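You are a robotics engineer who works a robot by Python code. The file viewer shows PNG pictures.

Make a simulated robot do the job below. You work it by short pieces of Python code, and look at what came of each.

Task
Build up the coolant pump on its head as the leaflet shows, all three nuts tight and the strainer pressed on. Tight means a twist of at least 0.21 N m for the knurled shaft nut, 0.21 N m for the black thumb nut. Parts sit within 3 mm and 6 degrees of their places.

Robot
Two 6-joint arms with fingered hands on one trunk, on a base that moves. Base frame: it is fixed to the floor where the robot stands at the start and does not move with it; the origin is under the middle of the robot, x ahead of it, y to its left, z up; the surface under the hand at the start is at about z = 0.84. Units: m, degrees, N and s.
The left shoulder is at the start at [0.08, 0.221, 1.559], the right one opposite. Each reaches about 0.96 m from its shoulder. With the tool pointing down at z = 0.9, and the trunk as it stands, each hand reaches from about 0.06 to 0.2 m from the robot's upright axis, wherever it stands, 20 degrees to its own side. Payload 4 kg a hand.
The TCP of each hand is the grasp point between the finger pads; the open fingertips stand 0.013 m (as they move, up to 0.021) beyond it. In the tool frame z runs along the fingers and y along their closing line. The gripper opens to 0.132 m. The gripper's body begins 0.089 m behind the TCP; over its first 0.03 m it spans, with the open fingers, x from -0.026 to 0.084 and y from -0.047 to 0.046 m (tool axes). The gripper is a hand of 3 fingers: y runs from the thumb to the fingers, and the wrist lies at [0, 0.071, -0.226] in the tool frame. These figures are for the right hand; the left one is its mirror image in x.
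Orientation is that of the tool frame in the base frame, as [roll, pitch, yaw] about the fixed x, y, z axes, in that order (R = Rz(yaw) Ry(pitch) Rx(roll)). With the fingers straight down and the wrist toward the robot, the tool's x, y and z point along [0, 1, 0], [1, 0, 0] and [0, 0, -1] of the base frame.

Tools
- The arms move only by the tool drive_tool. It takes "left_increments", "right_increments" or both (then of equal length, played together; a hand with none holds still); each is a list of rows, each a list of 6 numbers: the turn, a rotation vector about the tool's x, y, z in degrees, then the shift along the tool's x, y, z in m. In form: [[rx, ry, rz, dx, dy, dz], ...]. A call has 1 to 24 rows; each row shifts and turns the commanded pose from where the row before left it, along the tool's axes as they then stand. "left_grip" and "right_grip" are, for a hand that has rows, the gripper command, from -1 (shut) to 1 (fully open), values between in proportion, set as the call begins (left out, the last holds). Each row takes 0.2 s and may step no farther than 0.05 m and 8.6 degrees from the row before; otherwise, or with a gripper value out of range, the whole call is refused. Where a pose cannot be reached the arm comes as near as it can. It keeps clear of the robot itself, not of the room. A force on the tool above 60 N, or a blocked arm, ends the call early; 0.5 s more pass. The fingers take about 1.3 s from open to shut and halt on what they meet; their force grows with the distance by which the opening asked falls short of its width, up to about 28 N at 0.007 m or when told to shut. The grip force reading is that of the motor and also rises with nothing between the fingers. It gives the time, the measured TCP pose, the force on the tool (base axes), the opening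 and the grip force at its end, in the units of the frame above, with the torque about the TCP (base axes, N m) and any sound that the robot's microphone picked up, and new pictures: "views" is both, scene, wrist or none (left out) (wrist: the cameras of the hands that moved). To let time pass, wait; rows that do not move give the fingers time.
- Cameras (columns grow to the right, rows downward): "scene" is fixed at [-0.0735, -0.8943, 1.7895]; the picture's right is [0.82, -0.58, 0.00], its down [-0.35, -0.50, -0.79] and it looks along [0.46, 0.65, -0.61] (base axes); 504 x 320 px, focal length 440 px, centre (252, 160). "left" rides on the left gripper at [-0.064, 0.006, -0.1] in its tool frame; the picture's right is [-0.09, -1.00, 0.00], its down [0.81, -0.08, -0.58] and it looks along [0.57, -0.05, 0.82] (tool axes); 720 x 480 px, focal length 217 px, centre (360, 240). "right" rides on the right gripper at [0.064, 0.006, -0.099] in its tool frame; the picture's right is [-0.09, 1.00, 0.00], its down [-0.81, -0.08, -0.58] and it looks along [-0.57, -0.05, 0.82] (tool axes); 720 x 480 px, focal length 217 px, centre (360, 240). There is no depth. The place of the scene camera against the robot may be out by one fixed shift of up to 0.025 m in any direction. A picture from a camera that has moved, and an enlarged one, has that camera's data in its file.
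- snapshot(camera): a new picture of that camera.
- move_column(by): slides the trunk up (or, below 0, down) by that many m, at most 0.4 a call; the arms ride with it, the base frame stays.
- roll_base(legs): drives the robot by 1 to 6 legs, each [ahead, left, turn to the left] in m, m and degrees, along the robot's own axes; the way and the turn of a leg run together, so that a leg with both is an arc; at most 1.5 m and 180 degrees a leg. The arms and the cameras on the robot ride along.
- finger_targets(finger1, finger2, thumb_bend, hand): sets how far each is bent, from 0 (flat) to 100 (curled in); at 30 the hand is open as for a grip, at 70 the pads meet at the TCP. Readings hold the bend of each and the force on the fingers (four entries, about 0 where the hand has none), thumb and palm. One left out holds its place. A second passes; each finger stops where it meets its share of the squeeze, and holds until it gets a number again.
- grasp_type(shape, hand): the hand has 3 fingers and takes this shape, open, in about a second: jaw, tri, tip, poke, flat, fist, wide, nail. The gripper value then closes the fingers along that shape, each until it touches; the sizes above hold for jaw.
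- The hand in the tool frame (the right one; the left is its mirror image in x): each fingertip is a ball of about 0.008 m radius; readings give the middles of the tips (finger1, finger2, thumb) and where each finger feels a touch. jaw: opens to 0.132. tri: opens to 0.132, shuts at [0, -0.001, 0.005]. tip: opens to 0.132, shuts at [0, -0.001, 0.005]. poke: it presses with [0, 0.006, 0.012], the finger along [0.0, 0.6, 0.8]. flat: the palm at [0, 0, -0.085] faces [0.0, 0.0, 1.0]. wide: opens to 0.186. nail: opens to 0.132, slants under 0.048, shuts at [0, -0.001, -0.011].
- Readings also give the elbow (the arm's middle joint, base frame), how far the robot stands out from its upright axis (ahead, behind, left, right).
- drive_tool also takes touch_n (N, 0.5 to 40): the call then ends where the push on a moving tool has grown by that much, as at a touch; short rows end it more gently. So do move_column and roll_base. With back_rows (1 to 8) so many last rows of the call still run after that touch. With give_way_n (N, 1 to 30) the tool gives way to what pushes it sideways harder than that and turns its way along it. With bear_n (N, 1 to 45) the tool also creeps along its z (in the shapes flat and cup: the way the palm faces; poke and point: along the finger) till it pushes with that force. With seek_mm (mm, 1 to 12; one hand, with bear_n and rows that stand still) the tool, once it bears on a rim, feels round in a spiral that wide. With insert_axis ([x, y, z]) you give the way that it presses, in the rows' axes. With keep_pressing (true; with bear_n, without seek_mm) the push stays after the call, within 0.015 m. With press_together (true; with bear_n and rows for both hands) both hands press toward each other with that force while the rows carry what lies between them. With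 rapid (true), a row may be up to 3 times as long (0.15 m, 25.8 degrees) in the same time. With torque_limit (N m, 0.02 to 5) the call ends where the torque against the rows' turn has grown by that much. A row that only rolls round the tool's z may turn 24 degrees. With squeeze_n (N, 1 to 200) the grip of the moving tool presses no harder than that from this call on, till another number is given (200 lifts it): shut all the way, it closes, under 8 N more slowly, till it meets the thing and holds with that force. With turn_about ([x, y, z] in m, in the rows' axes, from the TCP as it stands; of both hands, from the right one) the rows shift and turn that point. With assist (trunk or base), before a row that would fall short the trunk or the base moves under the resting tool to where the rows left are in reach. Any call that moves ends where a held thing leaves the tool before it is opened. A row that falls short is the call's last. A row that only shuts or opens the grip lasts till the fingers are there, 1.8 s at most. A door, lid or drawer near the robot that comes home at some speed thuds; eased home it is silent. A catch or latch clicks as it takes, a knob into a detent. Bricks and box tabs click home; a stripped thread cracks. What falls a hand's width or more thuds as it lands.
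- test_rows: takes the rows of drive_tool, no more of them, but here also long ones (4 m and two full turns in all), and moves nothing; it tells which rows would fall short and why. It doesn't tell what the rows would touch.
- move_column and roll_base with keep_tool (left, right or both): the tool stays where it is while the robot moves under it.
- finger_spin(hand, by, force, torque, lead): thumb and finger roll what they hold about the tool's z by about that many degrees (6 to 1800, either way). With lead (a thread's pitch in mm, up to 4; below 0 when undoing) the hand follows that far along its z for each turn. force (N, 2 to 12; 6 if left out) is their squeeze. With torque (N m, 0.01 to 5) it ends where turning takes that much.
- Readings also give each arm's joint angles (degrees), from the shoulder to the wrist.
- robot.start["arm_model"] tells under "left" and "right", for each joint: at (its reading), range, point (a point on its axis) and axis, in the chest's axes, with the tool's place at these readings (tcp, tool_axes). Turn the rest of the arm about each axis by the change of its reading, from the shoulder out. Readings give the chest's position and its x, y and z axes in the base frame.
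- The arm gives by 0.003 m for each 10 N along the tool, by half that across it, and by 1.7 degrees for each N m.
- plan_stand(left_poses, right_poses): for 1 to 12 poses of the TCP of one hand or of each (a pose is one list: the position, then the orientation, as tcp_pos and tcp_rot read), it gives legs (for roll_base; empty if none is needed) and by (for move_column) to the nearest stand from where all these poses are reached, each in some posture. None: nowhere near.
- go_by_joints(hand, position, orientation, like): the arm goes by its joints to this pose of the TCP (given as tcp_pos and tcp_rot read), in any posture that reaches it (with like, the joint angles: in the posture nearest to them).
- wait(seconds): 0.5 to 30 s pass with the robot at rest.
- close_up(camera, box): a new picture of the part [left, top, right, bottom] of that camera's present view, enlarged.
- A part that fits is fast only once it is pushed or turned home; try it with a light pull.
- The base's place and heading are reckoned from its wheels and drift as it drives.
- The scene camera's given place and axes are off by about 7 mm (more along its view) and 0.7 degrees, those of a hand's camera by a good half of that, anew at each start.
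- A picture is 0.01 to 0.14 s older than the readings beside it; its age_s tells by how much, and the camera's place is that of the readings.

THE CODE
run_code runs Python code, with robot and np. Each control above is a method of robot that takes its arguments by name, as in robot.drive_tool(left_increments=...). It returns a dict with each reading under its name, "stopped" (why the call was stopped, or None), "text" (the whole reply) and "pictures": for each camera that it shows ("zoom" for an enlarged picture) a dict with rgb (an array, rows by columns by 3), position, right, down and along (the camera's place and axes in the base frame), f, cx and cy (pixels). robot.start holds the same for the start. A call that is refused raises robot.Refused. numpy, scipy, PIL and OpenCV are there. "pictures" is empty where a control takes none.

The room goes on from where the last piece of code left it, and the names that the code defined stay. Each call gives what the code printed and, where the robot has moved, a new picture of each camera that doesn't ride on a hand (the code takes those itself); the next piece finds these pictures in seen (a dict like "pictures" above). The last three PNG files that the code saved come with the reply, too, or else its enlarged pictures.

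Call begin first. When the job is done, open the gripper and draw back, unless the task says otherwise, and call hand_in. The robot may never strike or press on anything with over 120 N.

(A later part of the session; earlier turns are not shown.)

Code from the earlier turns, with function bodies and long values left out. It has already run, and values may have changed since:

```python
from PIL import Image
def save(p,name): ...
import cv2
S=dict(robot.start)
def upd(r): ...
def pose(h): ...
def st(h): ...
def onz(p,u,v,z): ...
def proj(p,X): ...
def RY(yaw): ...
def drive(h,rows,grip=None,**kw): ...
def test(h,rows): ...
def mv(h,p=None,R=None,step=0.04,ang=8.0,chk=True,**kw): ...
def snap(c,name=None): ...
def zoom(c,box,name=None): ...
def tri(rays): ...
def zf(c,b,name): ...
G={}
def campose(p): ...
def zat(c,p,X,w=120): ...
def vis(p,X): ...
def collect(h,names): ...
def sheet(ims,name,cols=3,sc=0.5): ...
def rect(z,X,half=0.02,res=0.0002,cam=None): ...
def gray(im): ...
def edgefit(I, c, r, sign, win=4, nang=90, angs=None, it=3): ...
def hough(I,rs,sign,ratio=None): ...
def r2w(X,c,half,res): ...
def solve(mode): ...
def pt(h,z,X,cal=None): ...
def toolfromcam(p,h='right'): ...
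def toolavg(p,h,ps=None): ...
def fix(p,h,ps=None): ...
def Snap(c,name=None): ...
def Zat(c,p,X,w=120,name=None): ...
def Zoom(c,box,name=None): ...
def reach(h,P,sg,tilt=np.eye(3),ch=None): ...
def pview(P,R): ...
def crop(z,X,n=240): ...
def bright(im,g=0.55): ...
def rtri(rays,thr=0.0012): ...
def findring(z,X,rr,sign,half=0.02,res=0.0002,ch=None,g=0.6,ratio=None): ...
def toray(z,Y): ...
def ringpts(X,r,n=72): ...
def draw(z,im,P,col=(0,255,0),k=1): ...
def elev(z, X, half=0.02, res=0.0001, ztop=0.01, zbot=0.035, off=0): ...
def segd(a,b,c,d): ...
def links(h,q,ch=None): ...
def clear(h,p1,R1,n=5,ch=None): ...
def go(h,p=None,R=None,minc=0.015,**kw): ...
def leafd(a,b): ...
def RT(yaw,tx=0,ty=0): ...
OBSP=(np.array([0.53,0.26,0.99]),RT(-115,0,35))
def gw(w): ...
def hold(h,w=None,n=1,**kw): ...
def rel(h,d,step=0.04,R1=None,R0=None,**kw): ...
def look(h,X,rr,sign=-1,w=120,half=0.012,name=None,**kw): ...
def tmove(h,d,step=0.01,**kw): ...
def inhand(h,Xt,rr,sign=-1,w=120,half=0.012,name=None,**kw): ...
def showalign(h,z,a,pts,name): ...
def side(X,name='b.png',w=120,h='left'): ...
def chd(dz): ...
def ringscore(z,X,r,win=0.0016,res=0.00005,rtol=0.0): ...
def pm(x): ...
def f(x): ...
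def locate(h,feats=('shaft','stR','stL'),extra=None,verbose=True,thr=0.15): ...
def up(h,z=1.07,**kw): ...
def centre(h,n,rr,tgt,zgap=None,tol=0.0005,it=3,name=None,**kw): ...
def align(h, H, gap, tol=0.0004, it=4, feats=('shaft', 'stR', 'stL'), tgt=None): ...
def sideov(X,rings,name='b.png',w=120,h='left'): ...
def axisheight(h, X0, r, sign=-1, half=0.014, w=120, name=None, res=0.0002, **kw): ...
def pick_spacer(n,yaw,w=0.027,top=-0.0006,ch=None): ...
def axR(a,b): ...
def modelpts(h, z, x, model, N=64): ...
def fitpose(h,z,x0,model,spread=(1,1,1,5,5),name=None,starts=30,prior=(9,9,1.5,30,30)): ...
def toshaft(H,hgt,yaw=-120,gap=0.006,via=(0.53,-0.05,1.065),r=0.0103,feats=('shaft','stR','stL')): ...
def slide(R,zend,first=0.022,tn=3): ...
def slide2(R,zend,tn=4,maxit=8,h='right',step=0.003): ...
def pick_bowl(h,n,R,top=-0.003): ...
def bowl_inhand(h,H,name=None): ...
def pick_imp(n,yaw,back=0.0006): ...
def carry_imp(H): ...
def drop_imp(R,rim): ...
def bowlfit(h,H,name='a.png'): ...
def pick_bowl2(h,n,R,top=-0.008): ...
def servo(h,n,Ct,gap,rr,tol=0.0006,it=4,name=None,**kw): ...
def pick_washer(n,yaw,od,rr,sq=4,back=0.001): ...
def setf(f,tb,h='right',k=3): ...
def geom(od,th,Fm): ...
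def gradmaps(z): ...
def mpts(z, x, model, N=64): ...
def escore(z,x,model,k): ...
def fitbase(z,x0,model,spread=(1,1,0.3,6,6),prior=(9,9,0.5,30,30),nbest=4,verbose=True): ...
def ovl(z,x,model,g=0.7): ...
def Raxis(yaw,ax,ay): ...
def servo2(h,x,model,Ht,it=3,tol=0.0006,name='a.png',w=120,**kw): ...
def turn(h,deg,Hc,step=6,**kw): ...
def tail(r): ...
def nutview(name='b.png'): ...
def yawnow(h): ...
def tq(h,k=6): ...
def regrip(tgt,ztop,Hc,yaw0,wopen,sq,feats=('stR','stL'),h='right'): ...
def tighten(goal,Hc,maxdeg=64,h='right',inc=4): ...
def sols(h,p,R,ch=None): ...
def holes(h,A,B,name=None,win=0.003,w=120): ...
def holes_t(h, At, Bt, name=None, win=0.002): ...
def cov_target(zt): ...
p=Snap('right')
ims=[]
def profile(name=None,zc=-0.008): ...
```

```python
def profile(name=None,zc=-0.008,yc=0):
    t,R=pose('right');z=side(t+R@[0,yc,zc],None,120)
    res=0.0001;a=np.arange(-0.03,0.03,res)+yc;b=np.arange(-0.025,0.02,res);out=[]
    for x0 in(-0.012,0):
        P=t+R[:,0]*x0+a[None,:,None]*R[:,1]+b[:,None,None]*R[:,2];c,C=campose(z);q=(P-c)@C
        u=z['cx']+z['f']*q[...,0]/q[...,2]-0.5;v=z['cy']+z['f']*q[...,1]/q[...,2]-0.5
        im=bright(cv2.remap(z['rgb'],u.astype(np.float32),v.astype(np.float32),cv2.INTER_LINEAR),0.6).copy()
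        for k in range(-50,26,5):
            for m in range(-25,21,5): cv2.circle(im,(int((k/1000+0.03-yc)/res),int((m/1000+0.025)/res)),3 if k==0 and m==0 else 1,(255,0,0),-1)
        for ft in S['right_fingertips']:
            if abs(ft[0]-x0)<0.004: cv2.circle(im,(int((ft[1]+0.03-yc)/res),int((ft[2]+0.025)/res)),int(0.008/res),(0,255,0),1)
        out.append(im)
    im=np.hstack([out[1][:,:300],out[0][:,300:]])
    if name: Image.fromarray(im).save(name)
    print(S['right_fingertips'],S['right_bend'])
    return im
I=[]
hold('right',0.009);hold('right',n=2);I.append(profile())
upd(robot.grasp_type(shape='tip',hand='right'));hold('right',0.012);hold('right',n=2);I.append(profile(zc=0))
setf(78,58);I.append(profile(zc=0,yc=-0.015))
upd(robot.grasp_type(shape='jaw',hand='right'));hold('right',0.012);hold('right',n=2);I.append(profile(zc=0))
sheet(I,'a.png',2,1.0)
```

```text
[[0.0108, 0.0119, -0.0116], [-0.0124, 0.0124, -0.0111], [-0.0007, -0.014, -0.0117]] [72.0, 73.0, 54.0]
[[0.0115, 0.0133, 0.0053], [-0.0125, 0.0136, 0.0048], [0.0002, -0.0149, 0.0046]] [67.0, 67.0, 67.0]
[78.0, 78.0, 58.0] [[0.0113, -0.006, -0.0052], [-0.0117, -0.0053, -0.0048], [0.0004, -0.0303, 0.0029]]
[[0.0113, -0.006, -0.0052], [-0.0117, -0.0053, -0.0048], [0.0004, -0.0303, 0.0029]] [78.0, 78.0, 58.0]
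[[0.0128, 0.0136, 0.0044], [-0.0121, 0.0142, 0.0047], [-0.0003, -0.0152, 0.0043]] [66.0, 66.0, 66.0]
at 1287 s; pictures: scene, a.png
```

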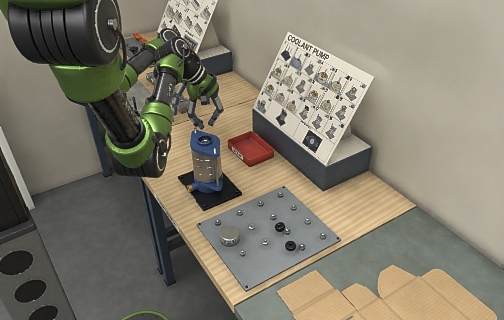

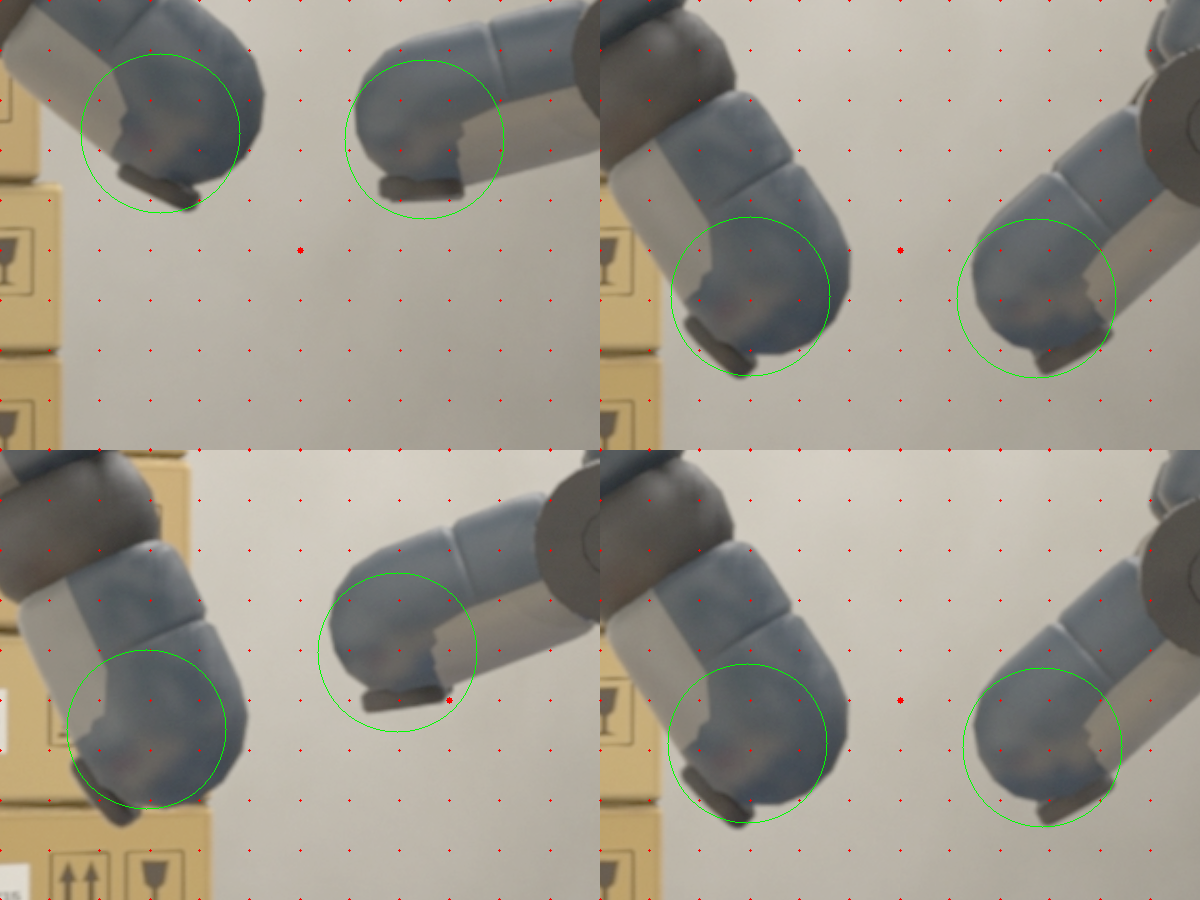

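```python
upd(robot.grasp_type(shape='tip',hand='right'));drive('right',[[0]*6],grip=gw(0.03),squeeze_n=8)
setf(78,44)
Fm=np.mean(S['right_fingertips'][:2],0);Fm[0]=0;Cc,u,w=geom(0.0206,12,Fm);print(Fm,Cc)
for yaw in(-120,-130,-140):
    R=RT(yaw,12);print(yaw,sols('right',G['w2']-R@Cc,R),sols('right',G['w2']+[0,0,0.05]-R@Cc,R))
for n in('stR','stL'):
  for yaw in(-60,-80,-100,-120,-135):
    print(n,yaw,sols('right',G[n],RY(yaw)))
go('left',np.array(OBSP[0]),OBSP[1])
go('right',[0.46,-0.12,1.07],RY(-115));st('right')
```

```text
[78.0, 78.0, 43.0] [[0.0115, -0.0061, -0.0048], [-0.012, -0.0048, -0.0062], [-0.0002, -0.0513, 0.0039]]
[ 0.     -0.0054 -0.0055] [ 0.     -0.019  -0.0026]
-120 [[-29, -9, 0, 84, -54, -57, -97], [-29, -9, 0, 84, 126, 57, 83]] [[-29, -11, 0, 95, -50, -62, -104], [-29, -11, 0, 95, 130, 62, 76]]
-130 [[-31, -6, 0, 81, -55, -66, -89], [-31, -6, 0, 81, 125, 66, 91]] [[-31, -8, 0, 92, -52, -71, -97], [-31, -8, 0, 92, 128, 71, 83]]
-140 [[-32, -2, 0, 77, -54, -75, -83], [-32, -2, 0, 77, 126, 75, 97]] [[-32, -5, 0, 88, -52, -80, -90], [-32, -5, 0, 88, 128, 80, 90]]
stR -60 []
stR -80 [[-39, 2, 0, 106, -19, -73, -151], [-39, 2, 0, 106, 161, 73, 29]]
stR -100 [[-42, 5, 0, 104, -30, -82, -131], [-42, 5, 0, 104, 150, 82, 49]]
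stR -120 [[-43, 8, 0, 100, -38, -93, -114], [-43, 8, 0, 100, 142, 93, 66]]
stR -135 [[-44, 11, 0, 96, -41, -102, -102], [-44, 11, 0, 96, 139, 102, 78]]
stL -60 [[-47, 15, 0, 91, -12, -67, -162]]
stL -80 [[-50, 17, 0, 88, -25, -74, -139], [-50, 17, 0, 88, 155, 74, 41]]
stL -100 [[-52, 20, 0, 84, -35, -83, -120], [-52, 20, 0, 84, 145, 83, 60]]
stL -120 [[-53, 23, 0, 78, -40, -94, -103], [-53, 23, 0, 78, 140, 94, 77]]
stL -135 [[-53, 27, 0, 73, -41, -102, -90], [-53, 27, 0, 73, 139, 102, 90]]
right pos [ 0.4615 -0.1246  1.0698] rot [179.9, 0.2, -115.0] F [-0.8, 0.5, 0.9] T [-0.01, 0.07, 0.01] w 0.0337 gf 0.2 J [-21.7, -3.9, 0.0, 119.1, -27.8, -85.5, -138.5] stop None
at 1297 s; pictures: scene
```

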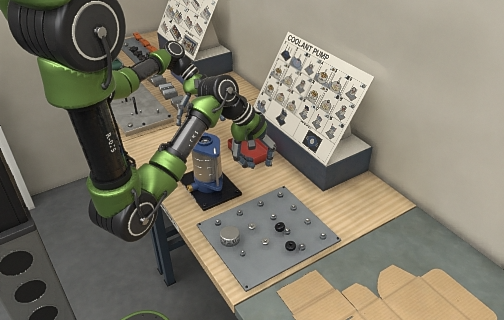

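```python
Rw=RT(-130,12)
go('right',G['w2']+[0,0,0.08]-Rw@Cc,Rw);go('right',G['w2']+[0,0,0.03]-Rw@Cc,Rw,step=0.02);st('right')
p=Snap('right');z=Zat('right',p,G['w2'],120);save(p,'b.png')
ims=[]
for r0,rt in((0.0102,0.0005),(0.0049,0.0004),):
    Y,r,s_,im=ringscore(z,G['w2'],r0,win=0.004,res=0.0001,rtol=rt);print(Y,r,s_);ims.append(im)
Image.fromarray(bright(z['rgb'],0.8)).save('a.png');sheet(ims,'c.png',2,2)
```

```text
right pos [ 0.4427 -0.1269  0.8842] rot [-168.2, -0.3, -130.4] F [0.8, 0.1, 0.5] T [-0.02, 0.02, 0.0] w 0.0337 gf 0.0 J [-31.8, -7.4, 0.0, 88.0, -52.7, -70.3, -93.7] stop None
[ 0.4526 -0.1403  0.8608] 0.010699999999999994 0.154174971083743
[ 0.4531 -0.1406  0.8608] 0.005000000000000001 0.13040873810577228
at 1299 s; pictures: scene, b.png, a.png, c.png
```

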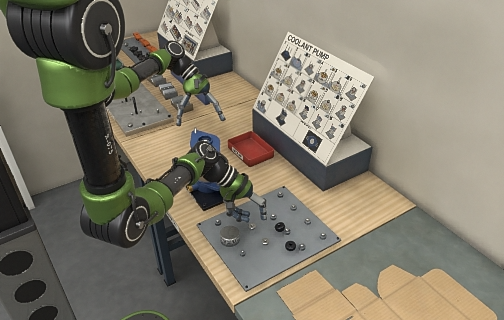

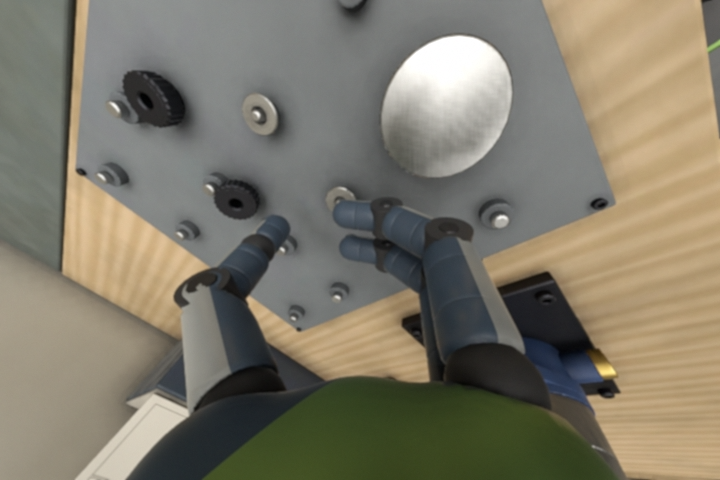

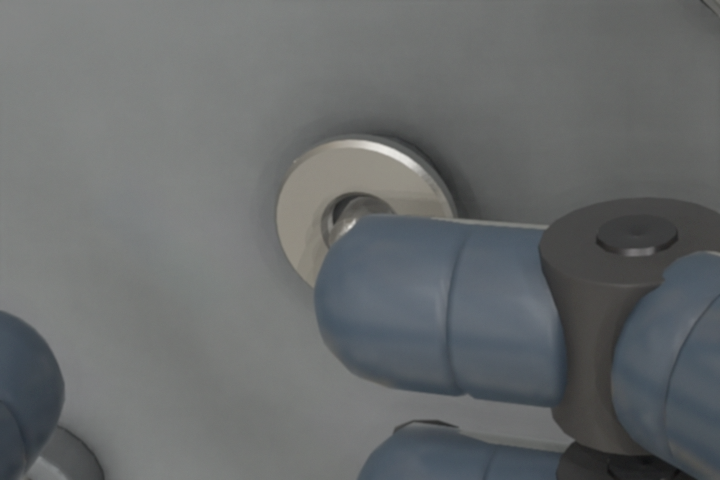

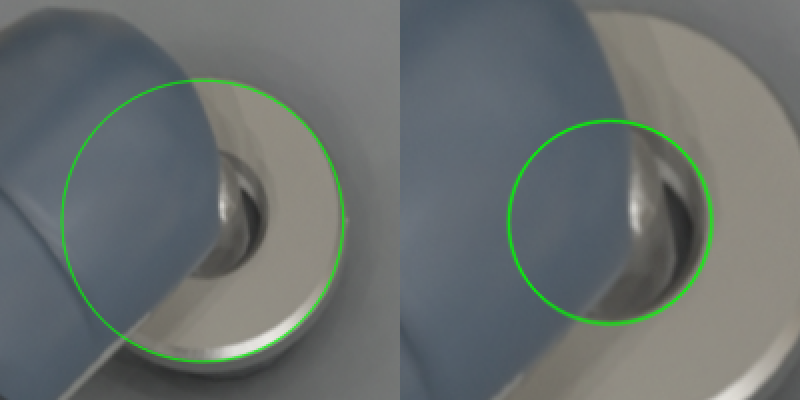

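```python
z1=Zat('right',p,G['w1'],120);Image.fromarray(bright(z1['rgb'],0.8)).save('a.png')
Y,r,s_,im=ringscore(z1,G['w1'],0.005,win=0.003,res=0.0001,rtol=0.0004);print(Y,r,s_)
im=bright(rect(z1,Y,0.016,0.00005),0.7).copy();n=im.shape[0]
for rr in(0.005,0.0104,0.011): cv2.circle(im,(n//2,n//2),int(rr/0.00005),(0,255,0),1)
Image.fromarray(im).save('b.png');print(z1['position']-Y)
```

```text
[ 0.4488 -0.2095  0.861 ] 0.005100000000000001 0.22512372574340034
[-0.0721  0.0512  0.1305]
at 1299 s; pictures: a.png, b.png
```

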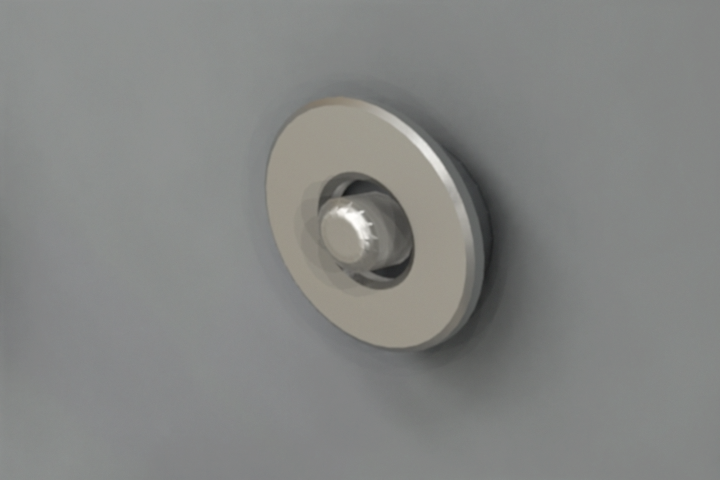

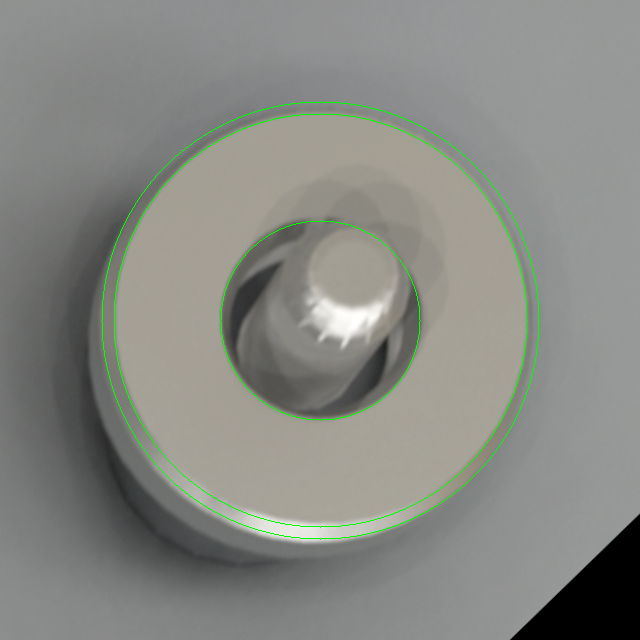

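```python
MS=[(0.00505,0,'top'),(0.0103,0,'top'),(0.011,0.0006,'out')]
def wfit(n,name=None,spread=(1,1,0.05,0.3,0.3),prior=(9,9,0.1,0.5,0.5),x0=None):
    p=Snap('right');z=Zat('right',p,G[n] if x0 is None else x0[:3]/1000,120);x=fitbase(z,np.r_[G[n]*1000,0,0] if x0 is None else x0,MS,spread=spread,prior=prior,nbest=3)
    if name: Image.fromarray(ovl(z,x,MS,0.8)).save(name)
    t,R=z['tool'];print('  in tool',(R.T@(x[:3]/1000-t)*1000).round(2));return x,t,R
Cc,u,w=geom(0.022,12,Fm);Ct=Cc-0.003*u;print(Cc,Ct)
def wservo(n,gap,Ct,it=3):
    for i in range(it):
        x,t,R=wfit(n,'a.png',spread=(1.3,1.3,0.05,0.3,0.3));G[n][:2]=x[:2]/1000;d=G[n]+[0,0,gap]-(t+R@Ct);print('  d',(d*1000).round(2))
        if np.linalg.norm(d[:2])<0.0007 and abs(d[2])<0.0012: break
        rel('right',d,R0=R,step=0.006)
G['w2'][:2]=[0.4531,-0.1406]
wservo('w2',0.012,Ct)
r=rel('right',[0,0,-0.02],step=0.002,touch_n=2.5);st('right');print(S['right_finger forces'])
t,R=pose('right');print([ (t+R@np.array(f)).round(4) for f in S['right_fingertips']])
x,t,R=wfit('w2','a.png');z=side(G['w2'],'b.png',120)
```

```text
[ 0.     -0.0199 -0.0024] [ 0.     -0.0228 -0.0018]
fit [(-58.7, [453.2, -140.3, 860.8, 0.0, 0.0]), (-58.7, [453.2, -140.3, 860.8, 0.0, 0.0]), (-58.7, [453.2, -140.3, 860.8, 0.0, 0.0])]
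  in tool [  2.82 -12.38  26.95]
  d [ -5.23   0.53 -18.27]
fit [(-74.6, [455.0, -140.2, 860.8, -0.3, -0.3]), (-74.6, [455.0, -140.2, 860.8, -0.3, -0.3]), (-74.6, [455.0, -140.2, 860.8, -0.3, -0.3])]
  in tool [ -1.31 -20.72  10.76]
  d [ 1.2   0.61 -0.76]
fit [(-70.1, [452.8, -139.6, 860.8, 0.2, 0.1]), (-70.1, [452.8, -139.6, 860.8, 0.2, 0.1]), (-70.1, [452.8, -139.6, 860.8, 0.2, 0.1])]
  in tool [  1.09 -19.25   6.83]
  d [-2.03  0.25  2.84]
!! stopped in row 11 (right hand): the force on the tool changed by as much as was asked; the commanded pose now lies on the row's line, as far along as the tool got
STOPPED stopped in row 11 (right hand): the force on the tool changed by as much as was asked; the commanded pose now lies on the row's line, as far along as the tool got
right pos [ 0.4364 -0.1242  0.8496] rot [-168.2, -0.2, -130.3] F [0.8, 0.4, 0.2] T [0.0, -0.02, 0.02] w 0.0333 gf 0.9 J [-32.7, -6.3, 0.0, 80.7, -54.6, -67.3, -87.8] stop stopped in row 11 (right hand): the force on the tool changed by as much as was asked; the commanded pose now lies on the row's line, as far along as the tool got
[0.1, 0.0, 0.0, 0.1, 0.3, 0.1]
[array([ 0.4328, -0.1362,  0.8556]), array([ 0.4481, -0.1181,  0.8553]), array([ 0.4755, -0.157 ,  0.8563])]
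fit [(-95.3, [453.1, -139.3, 860.8, -0.0, 0.1]), (-95.3, [453.1, -139.3, 860.8, -0.0, 0.1]), (-95.3, [453.1, -139.3, 860.8, -0.0, 0.1])]
  in tool [  0.15 -25.04  -6.22]
at 1305 s; pictures: scene, a.png, b.png
```

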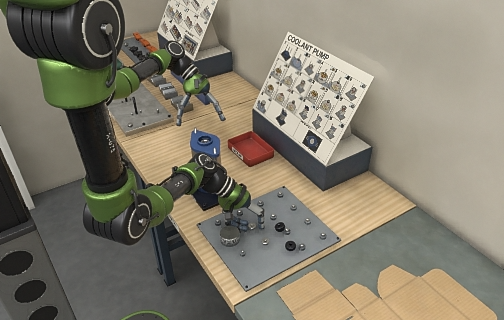

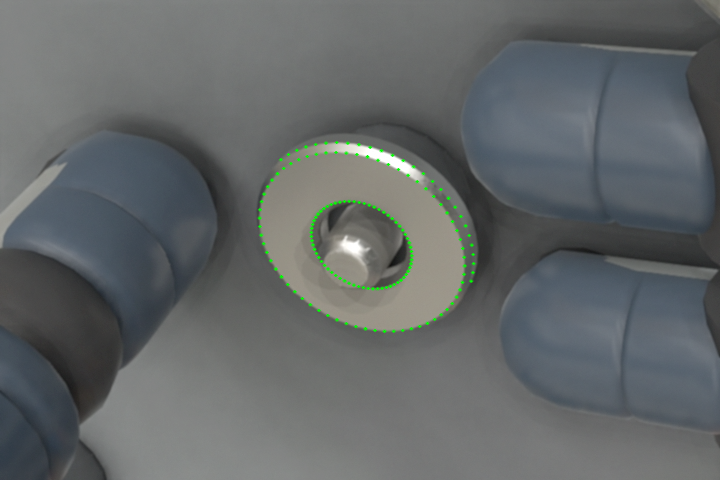

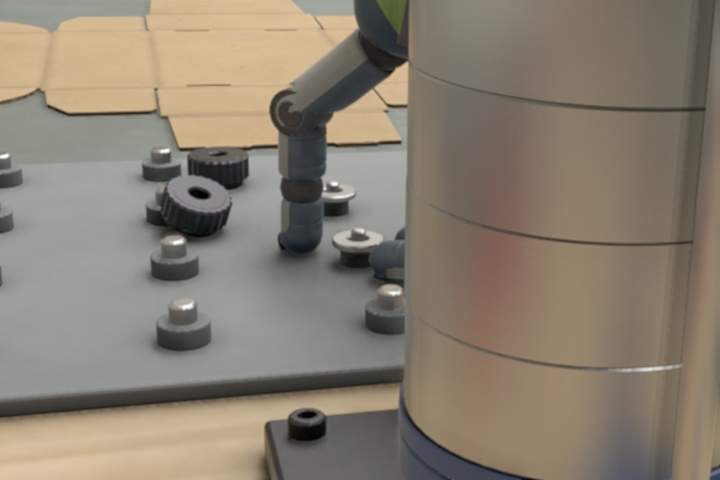

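```python
t,R=pose('right');uh=R@u;uh[2]=0
rel('right',np.r_[-0.0036*uh[:2],0.0025],step=0.002,R0=R);hold('right',n=2);st('right');print(S['right_finger forces'])
t,R=pose('right');print([ (t+R@np.array(f)).round(4) for f in S['right_fingertips']])
G['w2'][:2]=x[:2]/1000
x,t,R=wfit('w2','a.png');e=R.T@(x[:3]/1000-t);print('gap',(Cc-e)@u*1000,'height',-(e-Cc)@w*1000);z=side(G['w2'],'b.png',120)
```

```text
right pos [ 0.4381 -0.1267  0.8533] rot [-168.3, -0.2, -130.3] F [-0.6, -0.6, 0.7] T [0.02, 0.01, -0.01] w 0.0336 gf 0.1 J [-32.0, -6.3, 0.0, 81.2, -54.5, -67.1, -88.7] stop None
[0.0, 0.1, 0.0, 0.0, 0.0, 0.0]
[array([ 0.4345, -0.1387,  0.8593]), array([ 0.4498, -0.1206,  0.859 ]), array([ 0.4772, -0.1595,  0.8599])]
fit [(-97.7, [453.0, -139.5, 860.8, 0.1, -0.1]), (-97.7, [453.0, -139.5, 860.8, 0.1, -0.1]), (-97.7, [453.0, -139.5, 860.8, 0.1, -0.1])]
  in tool [  0.1  -21.38  -4.4 ]
gap 1.0828894140650198 height 2.2396924237785956
at 1306 s; pictures: scene, a.png, b.png
```

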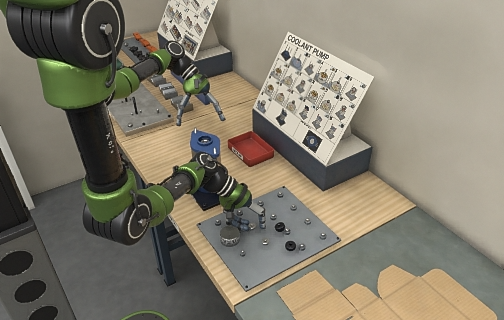

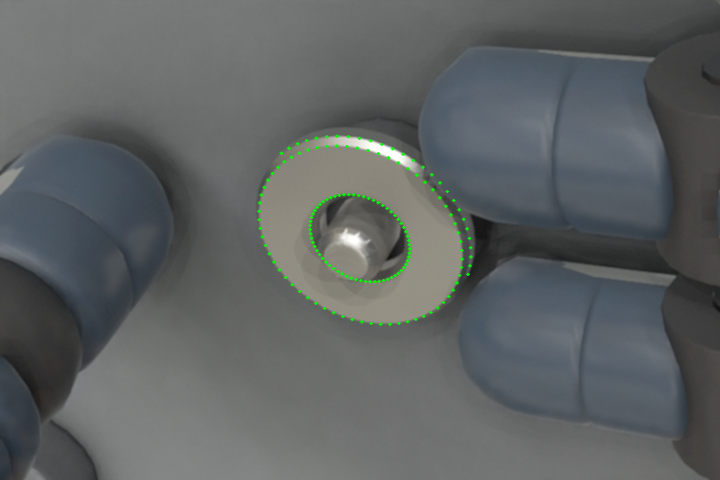

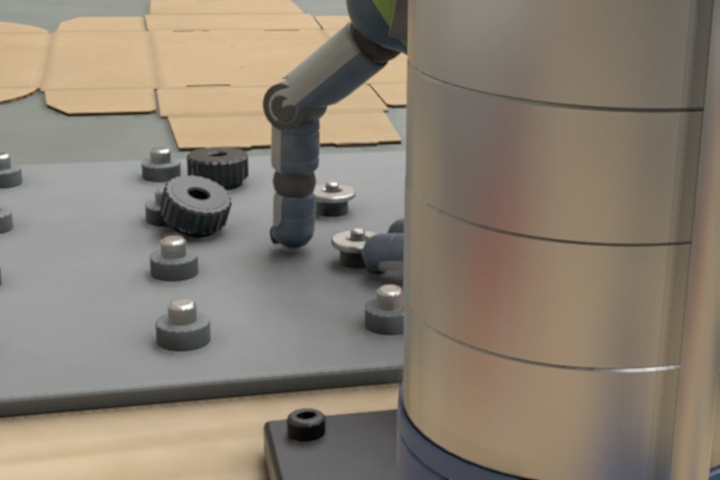

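```python
rel('right',np.r_[-0.0012*uh[:2],-0.0012],step=0.001,R0=R);hold('right',n=2);st('right')
x,t,R=wfit('w2');e=R.T@(x[:3]/1000-t);print('gap',(Cc-e)@u*1000,'height',-(e-Cc)@w*1000)
for tb in(50,):
    upd(robot.finger_targets(thumb_bend=tb,hand='right'));print(S['right_bend'],S['right_finger forces'],S['right_fingertips'],S['right_contact_force'])
x,t,R=wfit('w2','a.png');e=R.T@(x[:3]/1000-t);print('gap',(Cc-e)@u*1000,'height',-(e-Cc)@w*1000);z=side(G['w2'],'b.png',120)
t,R=pose('right');print([ (t+R@np.array(f)).round(4) for f in S['right_fingertips']])
```

```text
right pos [ 0.4383 -0.1279  0.8507] rot [-168.3, -0.1, -130.3] F [0.3, 0.7, 0.4] T [-0.01, 0.02, 0.02] w 0.0336 gf 0.3 J [-31.9, -6.1, 0.0, 80.7, -54.6, -66.8, -88.4] stop None
fit [(-95.9, [453.3, -139.8, 860.8, -0.2, -0.0]), (-95.9, [453.3, -139.8, 860.8, -0.2, -0.0]), (-95.9, [453.3, -139.7, 860.8, 0.0, -0.2])]
  in tool [ -0.38 -21.24  -6.08]
gap 0.5921922771974735 height 3.851892650267136
[78.0, 78.0, 51.0] [0.1, 0.0, 0.0, 0.0, 4.8, 0.0] [[0.0115, -0.0061, -0.0048], [-0.0122, -0.006, -0.0046], [-0.0005, -0.0413, 0.0047]] [-1.0, 0.0, 4.4]
fit [(-90.0, [452.9, -138.4, 860.8, 0.3, 0.0]), (-90.0, [452.9, -138.4, 860.8, 0.2, 0.0]), (-90.0, [452.9, -138.4, 860.8, 0.3, 0.0])]
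  in tool [  0.01 -20.02  -4.35]
gap -0.24599831908665942 height 1.907647225967861
[array([ 0.436 , -0.1383,  0.8579]), array([ 0.4513, -0.1203,  0.8576]), array([ 0.4715, -0.1528,  0.8561])]
at 1309 s; pictures: scene, a.png, b.png
```

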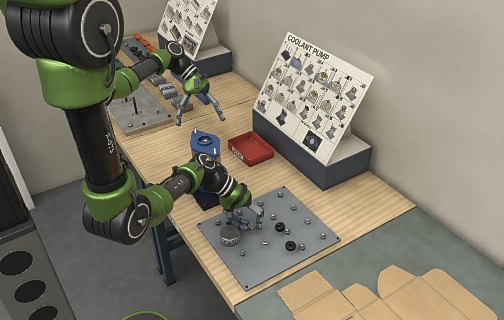

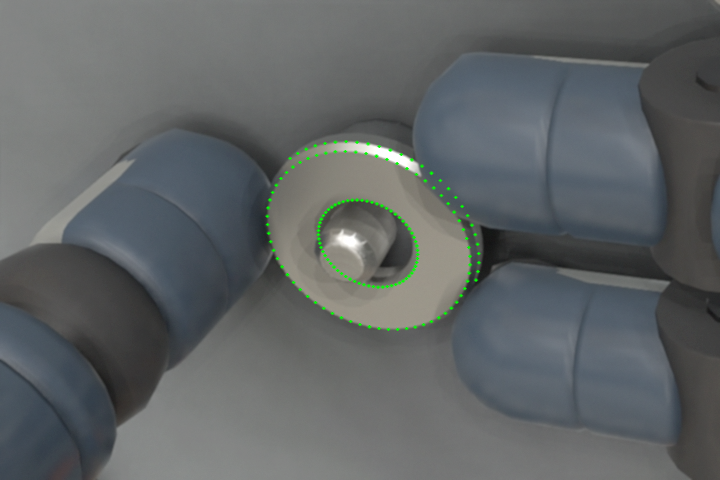

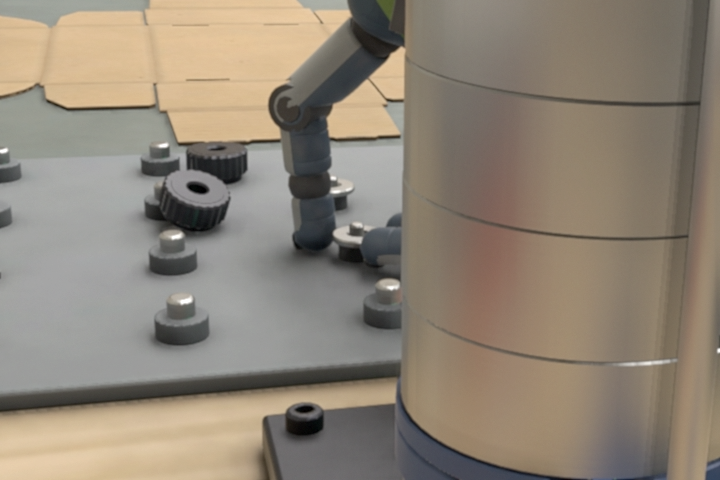

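```python
drive('right',[[0,0,0]+list(map(float,-0.0013*w))]);hold('right',n=3);st('right');print(S['right_mean force'],S['right_finger forces'],S.get('right_touch'))
for tb in(58,):
    upd(robot.finger_targets(thumb_bend=tb,hand='right'));print(S['right_bend'],S['right_finger forces'],S['right_fingertips'],S['right_contact_force'],S.get('right_touch'))
hold('right',n=3);print(S['right_mean force'],S['right_finger forces'],S.get('right_touch'))
x,t,R=wfit('w2','a.png',spread=(1,1,0.5,4,4),prior=(9,9,1.5,20,20));z=side(G['w2'],'b.png',120)
```

```text
right pos [ 0.438  -0.127   0.8525] rot [-168.2, -0.2, -130.3] F [0.5, 0.0, 0.9] T [-0.02, 0.01, 0.03] w 0.0256 gf 0.1 J [-31.8, -6.3, 0.0, 81.0, -54.6, -66.8, -88.6] stop None
[0.11, 0.16, 2.32] [0.1, 0.0, 0.0, 0.0, 0.1, 0.0] [None, None, [-0.002, -0.0439, 0.0143]]
[78.0, 78.0, 53.0] [0.2, 0.2, 0.0, 0.0, 3.6, 0.1] [[0.0115, -0.0061, -0.0048], [-0.0122, -0.006, -0.0046], [0.0001, -0.0376, 0.004]] [0.8, -0.7, 3.7] [None, None, [-0.0019, -0.0402, 0.0136]]
[0.59, -1.05, 3.28] [0.1, 0.1, 0.1, 0.0, 3.6, 0.1] [None, None, [-0.001, -0.0395, 0.013]]
fit [(-85.8, [453.0, -139.0, 859.8, -0.8, 0.4]), (-85.8, [453.0, -139.0, 859.8, -0.7, 0.4]), (-85.7, [452.9, -139.0, 859.9, -0.7, 0.5])]
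  in tool [ -0.42 -18.82  -3.54]
at 1312 s; pictures: scene, a.png, b.png
```

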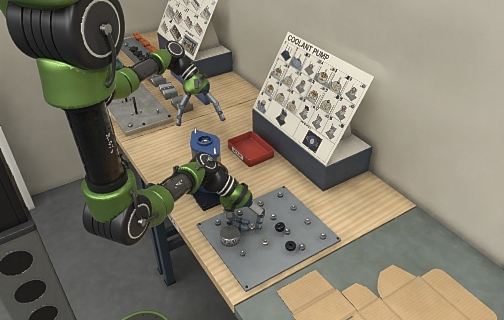

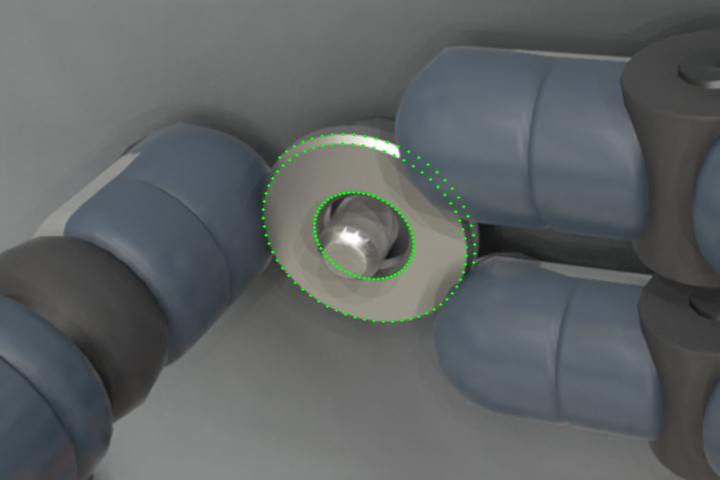

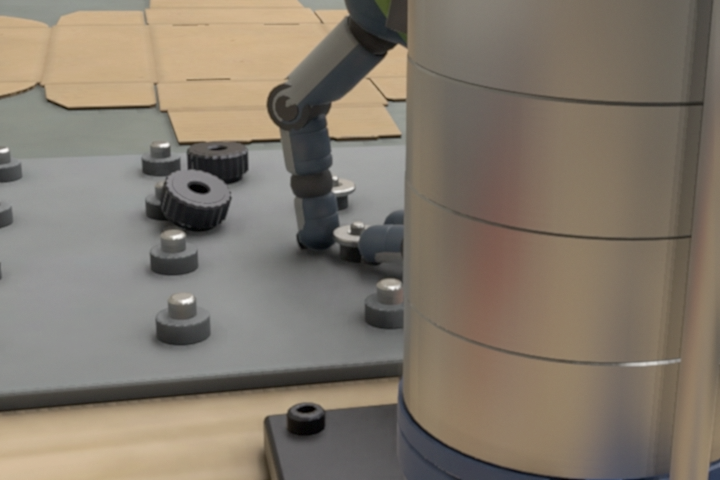

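```python
drive('right',[[1.5,0,0,0,0,0]]*2,turn_about=[0.0,-0.006,-0.005]);hold('right',n=3);st('right');print(S['right_mean force'],S['right_finger forces'],S.get('right_touch'))
for tb in(60,):
    upd(robot.finger_targets(thumb_bend=tb,hand='right'));print(S['right_bend'],S['right_finger forces'],S['right_fingertips'],S['right_contact_force'],S.get('right_touch'))
hold('right',n=3);print(S['right_mean force'],S['right_finger forces'],S.get('right_touch'))
x,t,R=wfit('w2','a.png',spread=(1,1,0.5,4,4),prior=(9,9,1.5,20,20));z=side(G['w2'],'b.png',120)
```

```text
!! stopped in row 2 (right hand): the held thing left the tool; the commanded pose is now the measured one
right pos [ 0.4406 -0.1281  0.8523] rot [-165.2, 0.1, -130.2] F [0.3, -0.4, 1.5] T [0.0, 0.0, 0.02] w 0.0191 gf 1.1 J [-33.5, -6.4, 0.0, 80.0, -58.1, -67.6, -85.2] stop stopped in row 2 (right hand): the held thing left the tool; the commanded pose is now the measured one
[0.41, -0.16, 1.21] [0.2, 0.4, 0.0, 0.0, 1.6, 0.0] [None, [-0.0073, -0.0111, -0.0037], [0.001, -0.0327, 0.0063]]
[78.0, 78.0, 55.0] [0.3, 1.1, 0.0, 0.1, 5.4, 0.1] [[0.0115, -0.0061, -0.0048], [-0.0115, -0.0052, -0.0047], [0.0005, -0.0357, 0.0061]] [2.2, -2.6, 2.5] [None, [-0.0063, -0.0099, -0.004], [0.0007, -0.0326, 0.0083]]
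[1.87, -1.7, 2.64] [0.2, 1.1, 0.0, 0.1, 5.4, 0.0] [None, [-0.007, -0.0109, -0.0044], [0.0006, -0.0325, 0.0091]]
fit [(-72.8, [452.8, -138.2, 860.7, -0.0, -1.6]), (-72.8, [452.8, -138.2, 860.7, 0.0, -1.6]), (-72.8, [452.8, -138.2, 860.7, 0.1, -1.6])]
  in tool [ -0.75 -18.08  -3.5 ]
at 1315 s; pictures: scene, a.png, b.png
```

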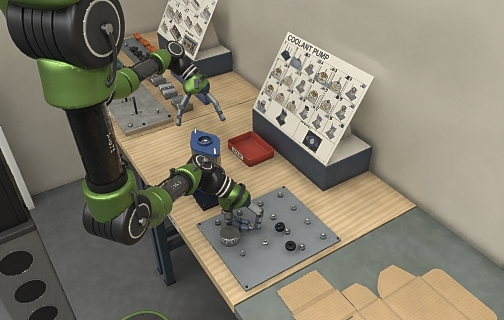

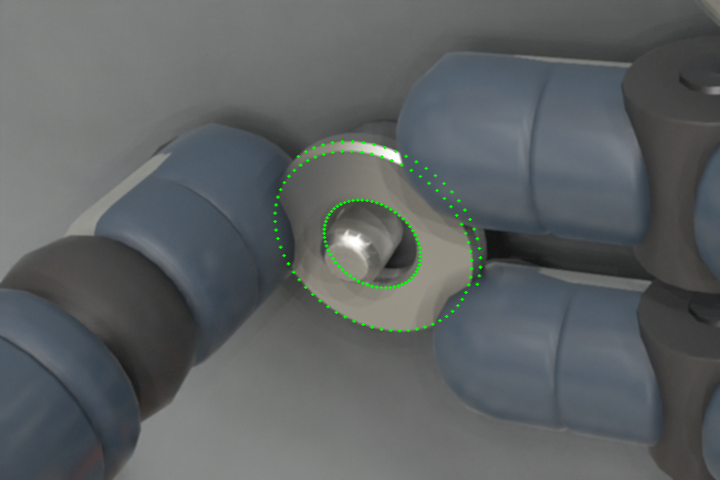

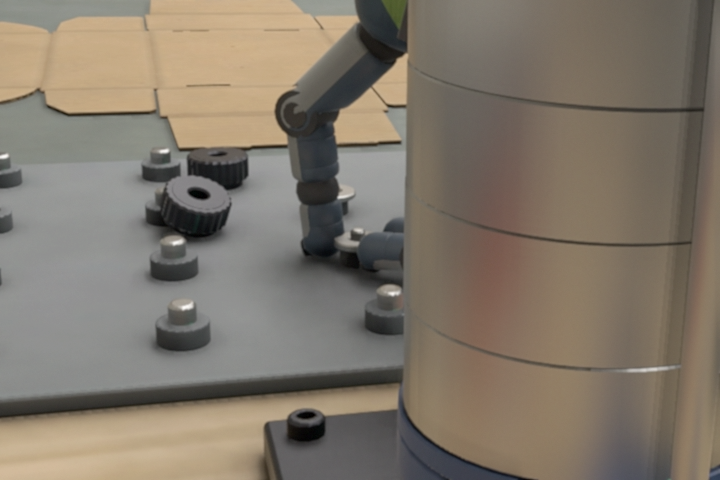

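```python
th=15;Cc,u,w=geom(0.022,th,Fm)
def fst(): print('F',S['right_mean force'],'ff',S['right_finger forces'],S.get('right_touch'),S['right_bend'])
drive('right',[[0,0,0]+list(map(float,-0.001*w-0.0012*u+np.array([-0.0004,0,0])))]);hold('right',n=4);st('right');fst()
upd(robot.finger_targets(thumb_bend=62,hand='right'));hold('right',n=4);fst()
x,t,R=wfit('w2','a.png',spread=(1,1,0.5,4,4),prior=(9,9,1.5,20,20));z=side(G['w2'],'b.png',120)
```

```text
right pos [ 0.4409 -0.1299  0.8525] rot [-165.2, 0.0, -130.4] F [1.6, 0.0, 2.9] T [-0.09, -0.1, 0.04] w 0.0175 gf 3.9 J [-33.3, -6.3, 0.0, 80.1, -58.2, -67.5, -85.4] stop None
F [0.91, -0.82, 2.44] ff [0.8, 1.5, 0.0, 0.1, 4.7, 0.0] [[0.0067, -0.0099, -0.0041], [-0.0072, -0.0108, -0.0031], [-0.0001, -0.0324, 0.0093]] [78.0, 78.0, 56.0]
F [1.29, -1.19, 3.85] ff [1.8, 1.7, 0.1, 0.0, 7.6, 0.0] [[0.0063, -0.0109, -0.0043], [-0.0071, -0.0099, -0.0046], [-0.0002, -0.0321, 0.0097]] [79.0, 78.0, 57.0]
fit [(-60.8, [452.9, -138.2, 861.1, 7.5, -3.5]), (-60.5, [452.8, -138.2, 861.2, 7.3, -3.9]), (-59.9, [453.4, -137.9, 860.3, 7.3, -4.8])]
  in tool [ -0.67 -17.4   -3.81]
at 1319 s; pictures: scene, a.png, b.png
```

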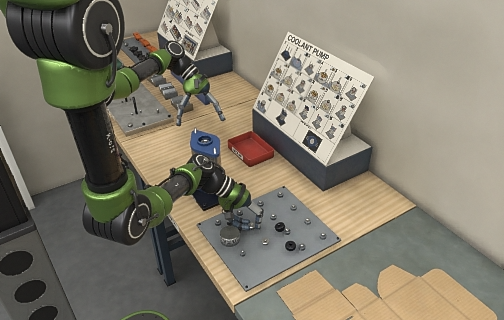

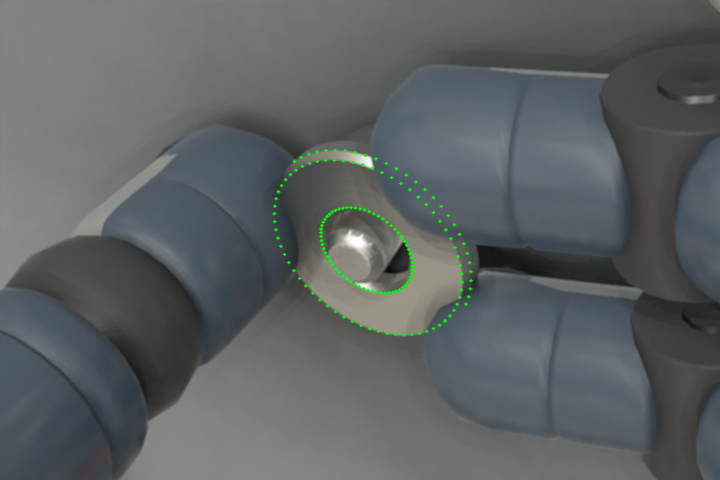

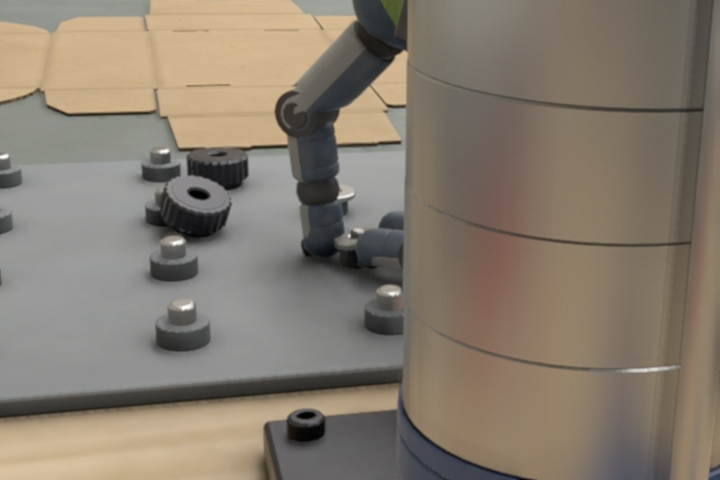

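```python
drive('right',[[0,0,0]+list(map(float,-0.001*w-0.0002*u))]*2);hold('right',n=4);st('right');fst()
x,t,R=wfit('w2','a.png',spread=(1,1,0.7,4,4),prior=(9,9,1.5,20,20),x0=x);z=side(G['w2'],'b.png',120)
```

```text
right pos [ 0.4413 -0.1304  0.8538] rot [-165.3, -0.1, -130.5] F [1.2, -1.0, 0.5] T [-0.02, 0.0, -0.02] w 0.0155 gf 5.1 J [-33.1, -6.4, 0.0, 80.5, -58.0, -67.6, -85.8] stop None
F [0.74, -0.53, 0.06] ff [2.2, 2.5, 0.1, 0.0, 5.2, 0.0] [[0.0062, -0.0096, -0.0038], [-0.0062, -0.0099, -0.0035], [0.0007, -0.0268, 0.0041]] [79.0, 78.0, 58.0]
fit [(-59.4, [453.8, -139.7, 861.3, 7.6, -5.1]), (-59.3, [453.6, -139.8, 861.4, 7.5, -4.3]), (-59.3, [453.8, -139.7, 861.3, 7.4, -4.3])]
  in tool [ -1.04 -17.11  -3.12]
at 1320 s; pictures: scene, a.png, b.png
```

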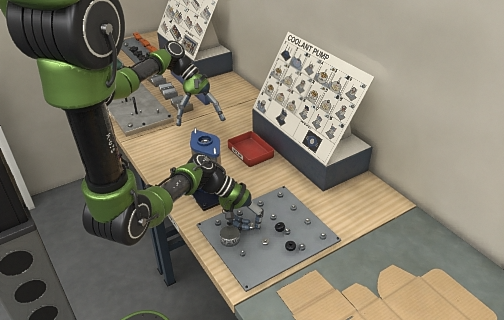

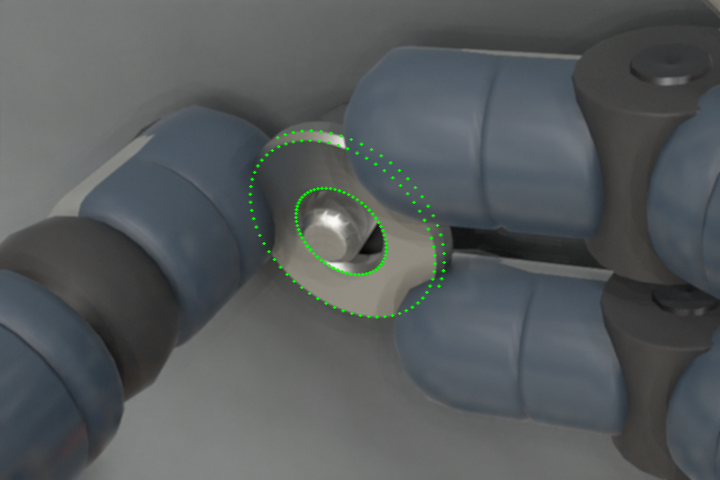

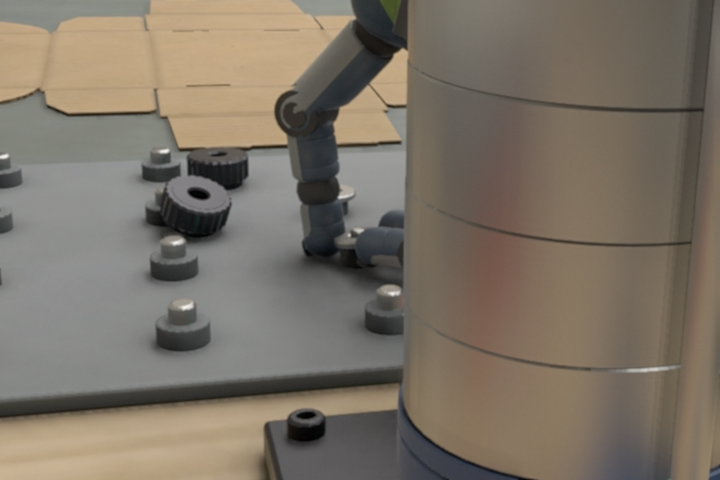

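```python
upd(robot.wait(seconds=3));fst()
drive('right',[[0,0,0]+list(map(float,-0.001*w-0.0002*u))]*3);hold('right',n=4);st('right');fst()
x[2]+=3
x,t,R=wfit('w2','a.png',spread=(1,1,0.7,4,4),prior=(9,9,1.5,20,20),x0=x);z=side(G['w2'],'b.png',120)
```

```text
F [0.63, -0.58, -0.01] ff [2.3, 2.4, 0.0, 0.0, 5.1, 0.0] [[0.0071, -0.01, -0.0046], [-0.0067, -0.0103, -0.0046], [-0.0004, -0.027, 0.0043]] [79.0, 78.0, 58.0]
right pos [ 0.4423 -0.1296  0.8564] rot [-165.3, -0.1, -130.4] F [0.3, -2.1, -0.5] T [-0.01, -0.01, 0.01] w 0.0163 gf 4.9 J [-33.0, -6.5, 0.0, 81.2, -57.8, -67.7, -86.4] stop None
F [1.08, -0.69, 0.11] ff [1.8, 2.4, 0.0, 0.1, 5.0, 0.0] [[0.0074, -0.0088, -0.0033], [-0.0072, -0.0083, -0.003], [0.0002, -0.0246, 0.0028]] [77.0, 78.0, 60.0]
fit [(-63.4, [452.7, -139.1, 862.9, 4.6, -6.5]), (-63.3, [452.5, -139.1, 863.1, 4.9, -6.6]), (-63.3, [452.5, -139.1, 863.2, 5.0, -6.7])]
  in tool [ -0.03 -15.51  -3.03]
at 1326 s; pictures: scene, a.png, b.png
```

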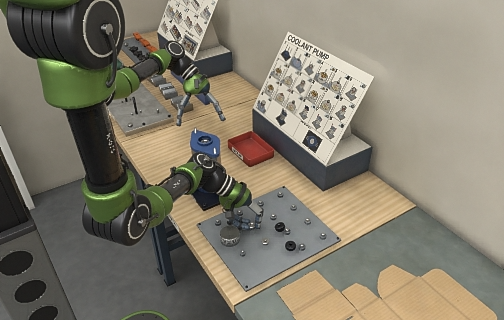

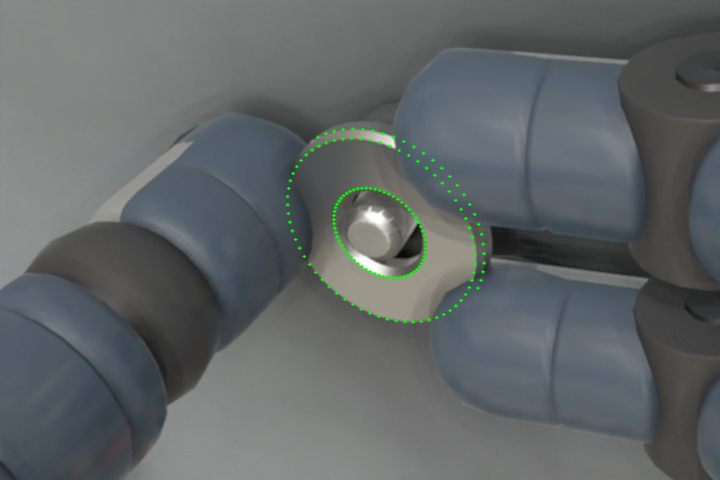

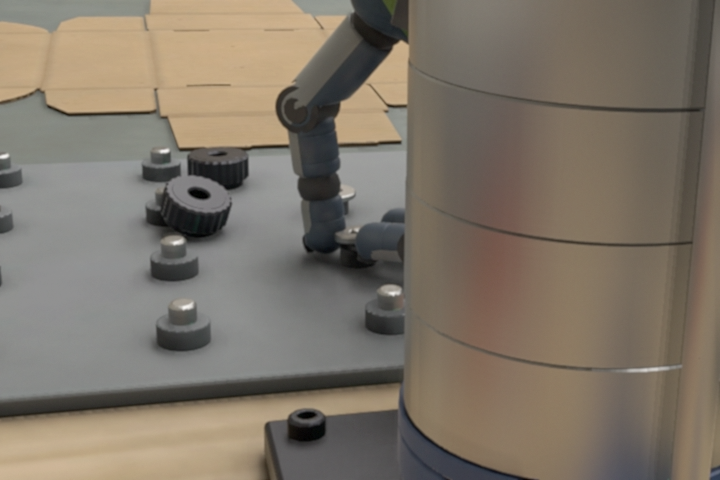

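```python
drive('right',[[0,0,0]+list(map(float,-0.0008*u))]);hold('right',n=3);fst()
drive('right',[[0,0,0]+list(map(float,-0.001*w-0.0001*u))]*2);hold('right',n=4);st('right');fst()
x[2]+=2
x,t,R=wfit('w2','a.png',spread=(1,1,0.7,4,4),prior=(9,9,1.5,20,20),x0=x)
upd(robot.wait(seconds=3));fst()
x,t,R=wfit('w2','b.png',spread=(1,1,0.7,4,4),prior=(9,9,1.5,20,20),x0=x)
```

```text
F [0.27, -0.15, 0.05] ff [3.2, 4.0, 0.0, 0.1, 5.4, 0.0] [[0.0073, -0.009, -0.0034], [-0.0071, -0.0089, -0.0035], [0.0001, -0.0258, 0.0037]] [78.0, 78.0, 60.0]
right pos [ 0.442  -0.1307  0.8598] rot [-165.3, -0.1, -130.4] F [-0.5, 0.3, 0.4] T [0.0, -0.01, 0.02] w 0.0156 gf 6.5 J [-32.8, -6.6, 0.0, 81.6, -57.7, -67.7, -86.8] stop None
F [-0.26, -0.32, 0.03] ff [3.1, 4.2, 0.0, 0.0, 5.8, 0.1] [[0.007, -0.0088, -0.0025], [-0.0071, -0.0092, -0.0026], [0.0003, -0.0239, 0.0036]] [78.0, 78.0, 60.0]
fit [(-66.2, [453.6, -139.8, 866.0, 5.6, -7.7]), (-65.9, [453.5, -139.8, 866.1, 6.0, -7.8]), (-65.8, [453.6, -139.8, 866.0, 5.8, -7.6])]
  in tool [ -0.39 -16.1   -2.37]
F [-0.02, 0.01, -0.04] ff [3.1, 4.1, 0.1, 0.1, 5.7, 0.0] [[0.0076, -0.0094, -0.003], [-0.0069, -0.0089, -0.0034], [0.0002, -0.026, 0.0044]] [78.0, 78.0, 60.0]
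fit [(-64.6, [453.2, -139.8, 866.5, 6.1, -7.9]), (-64.6, [453.2, -139.8, 866.5, 6.2, -7.9]), (-64.5, [453.4, -139.8, 866.3, 5.9, -7.9])]
  in tool [ -0.13 -15.97  -2.9 ]
at 1331 s; pictures: scene, a.png, b.png
```

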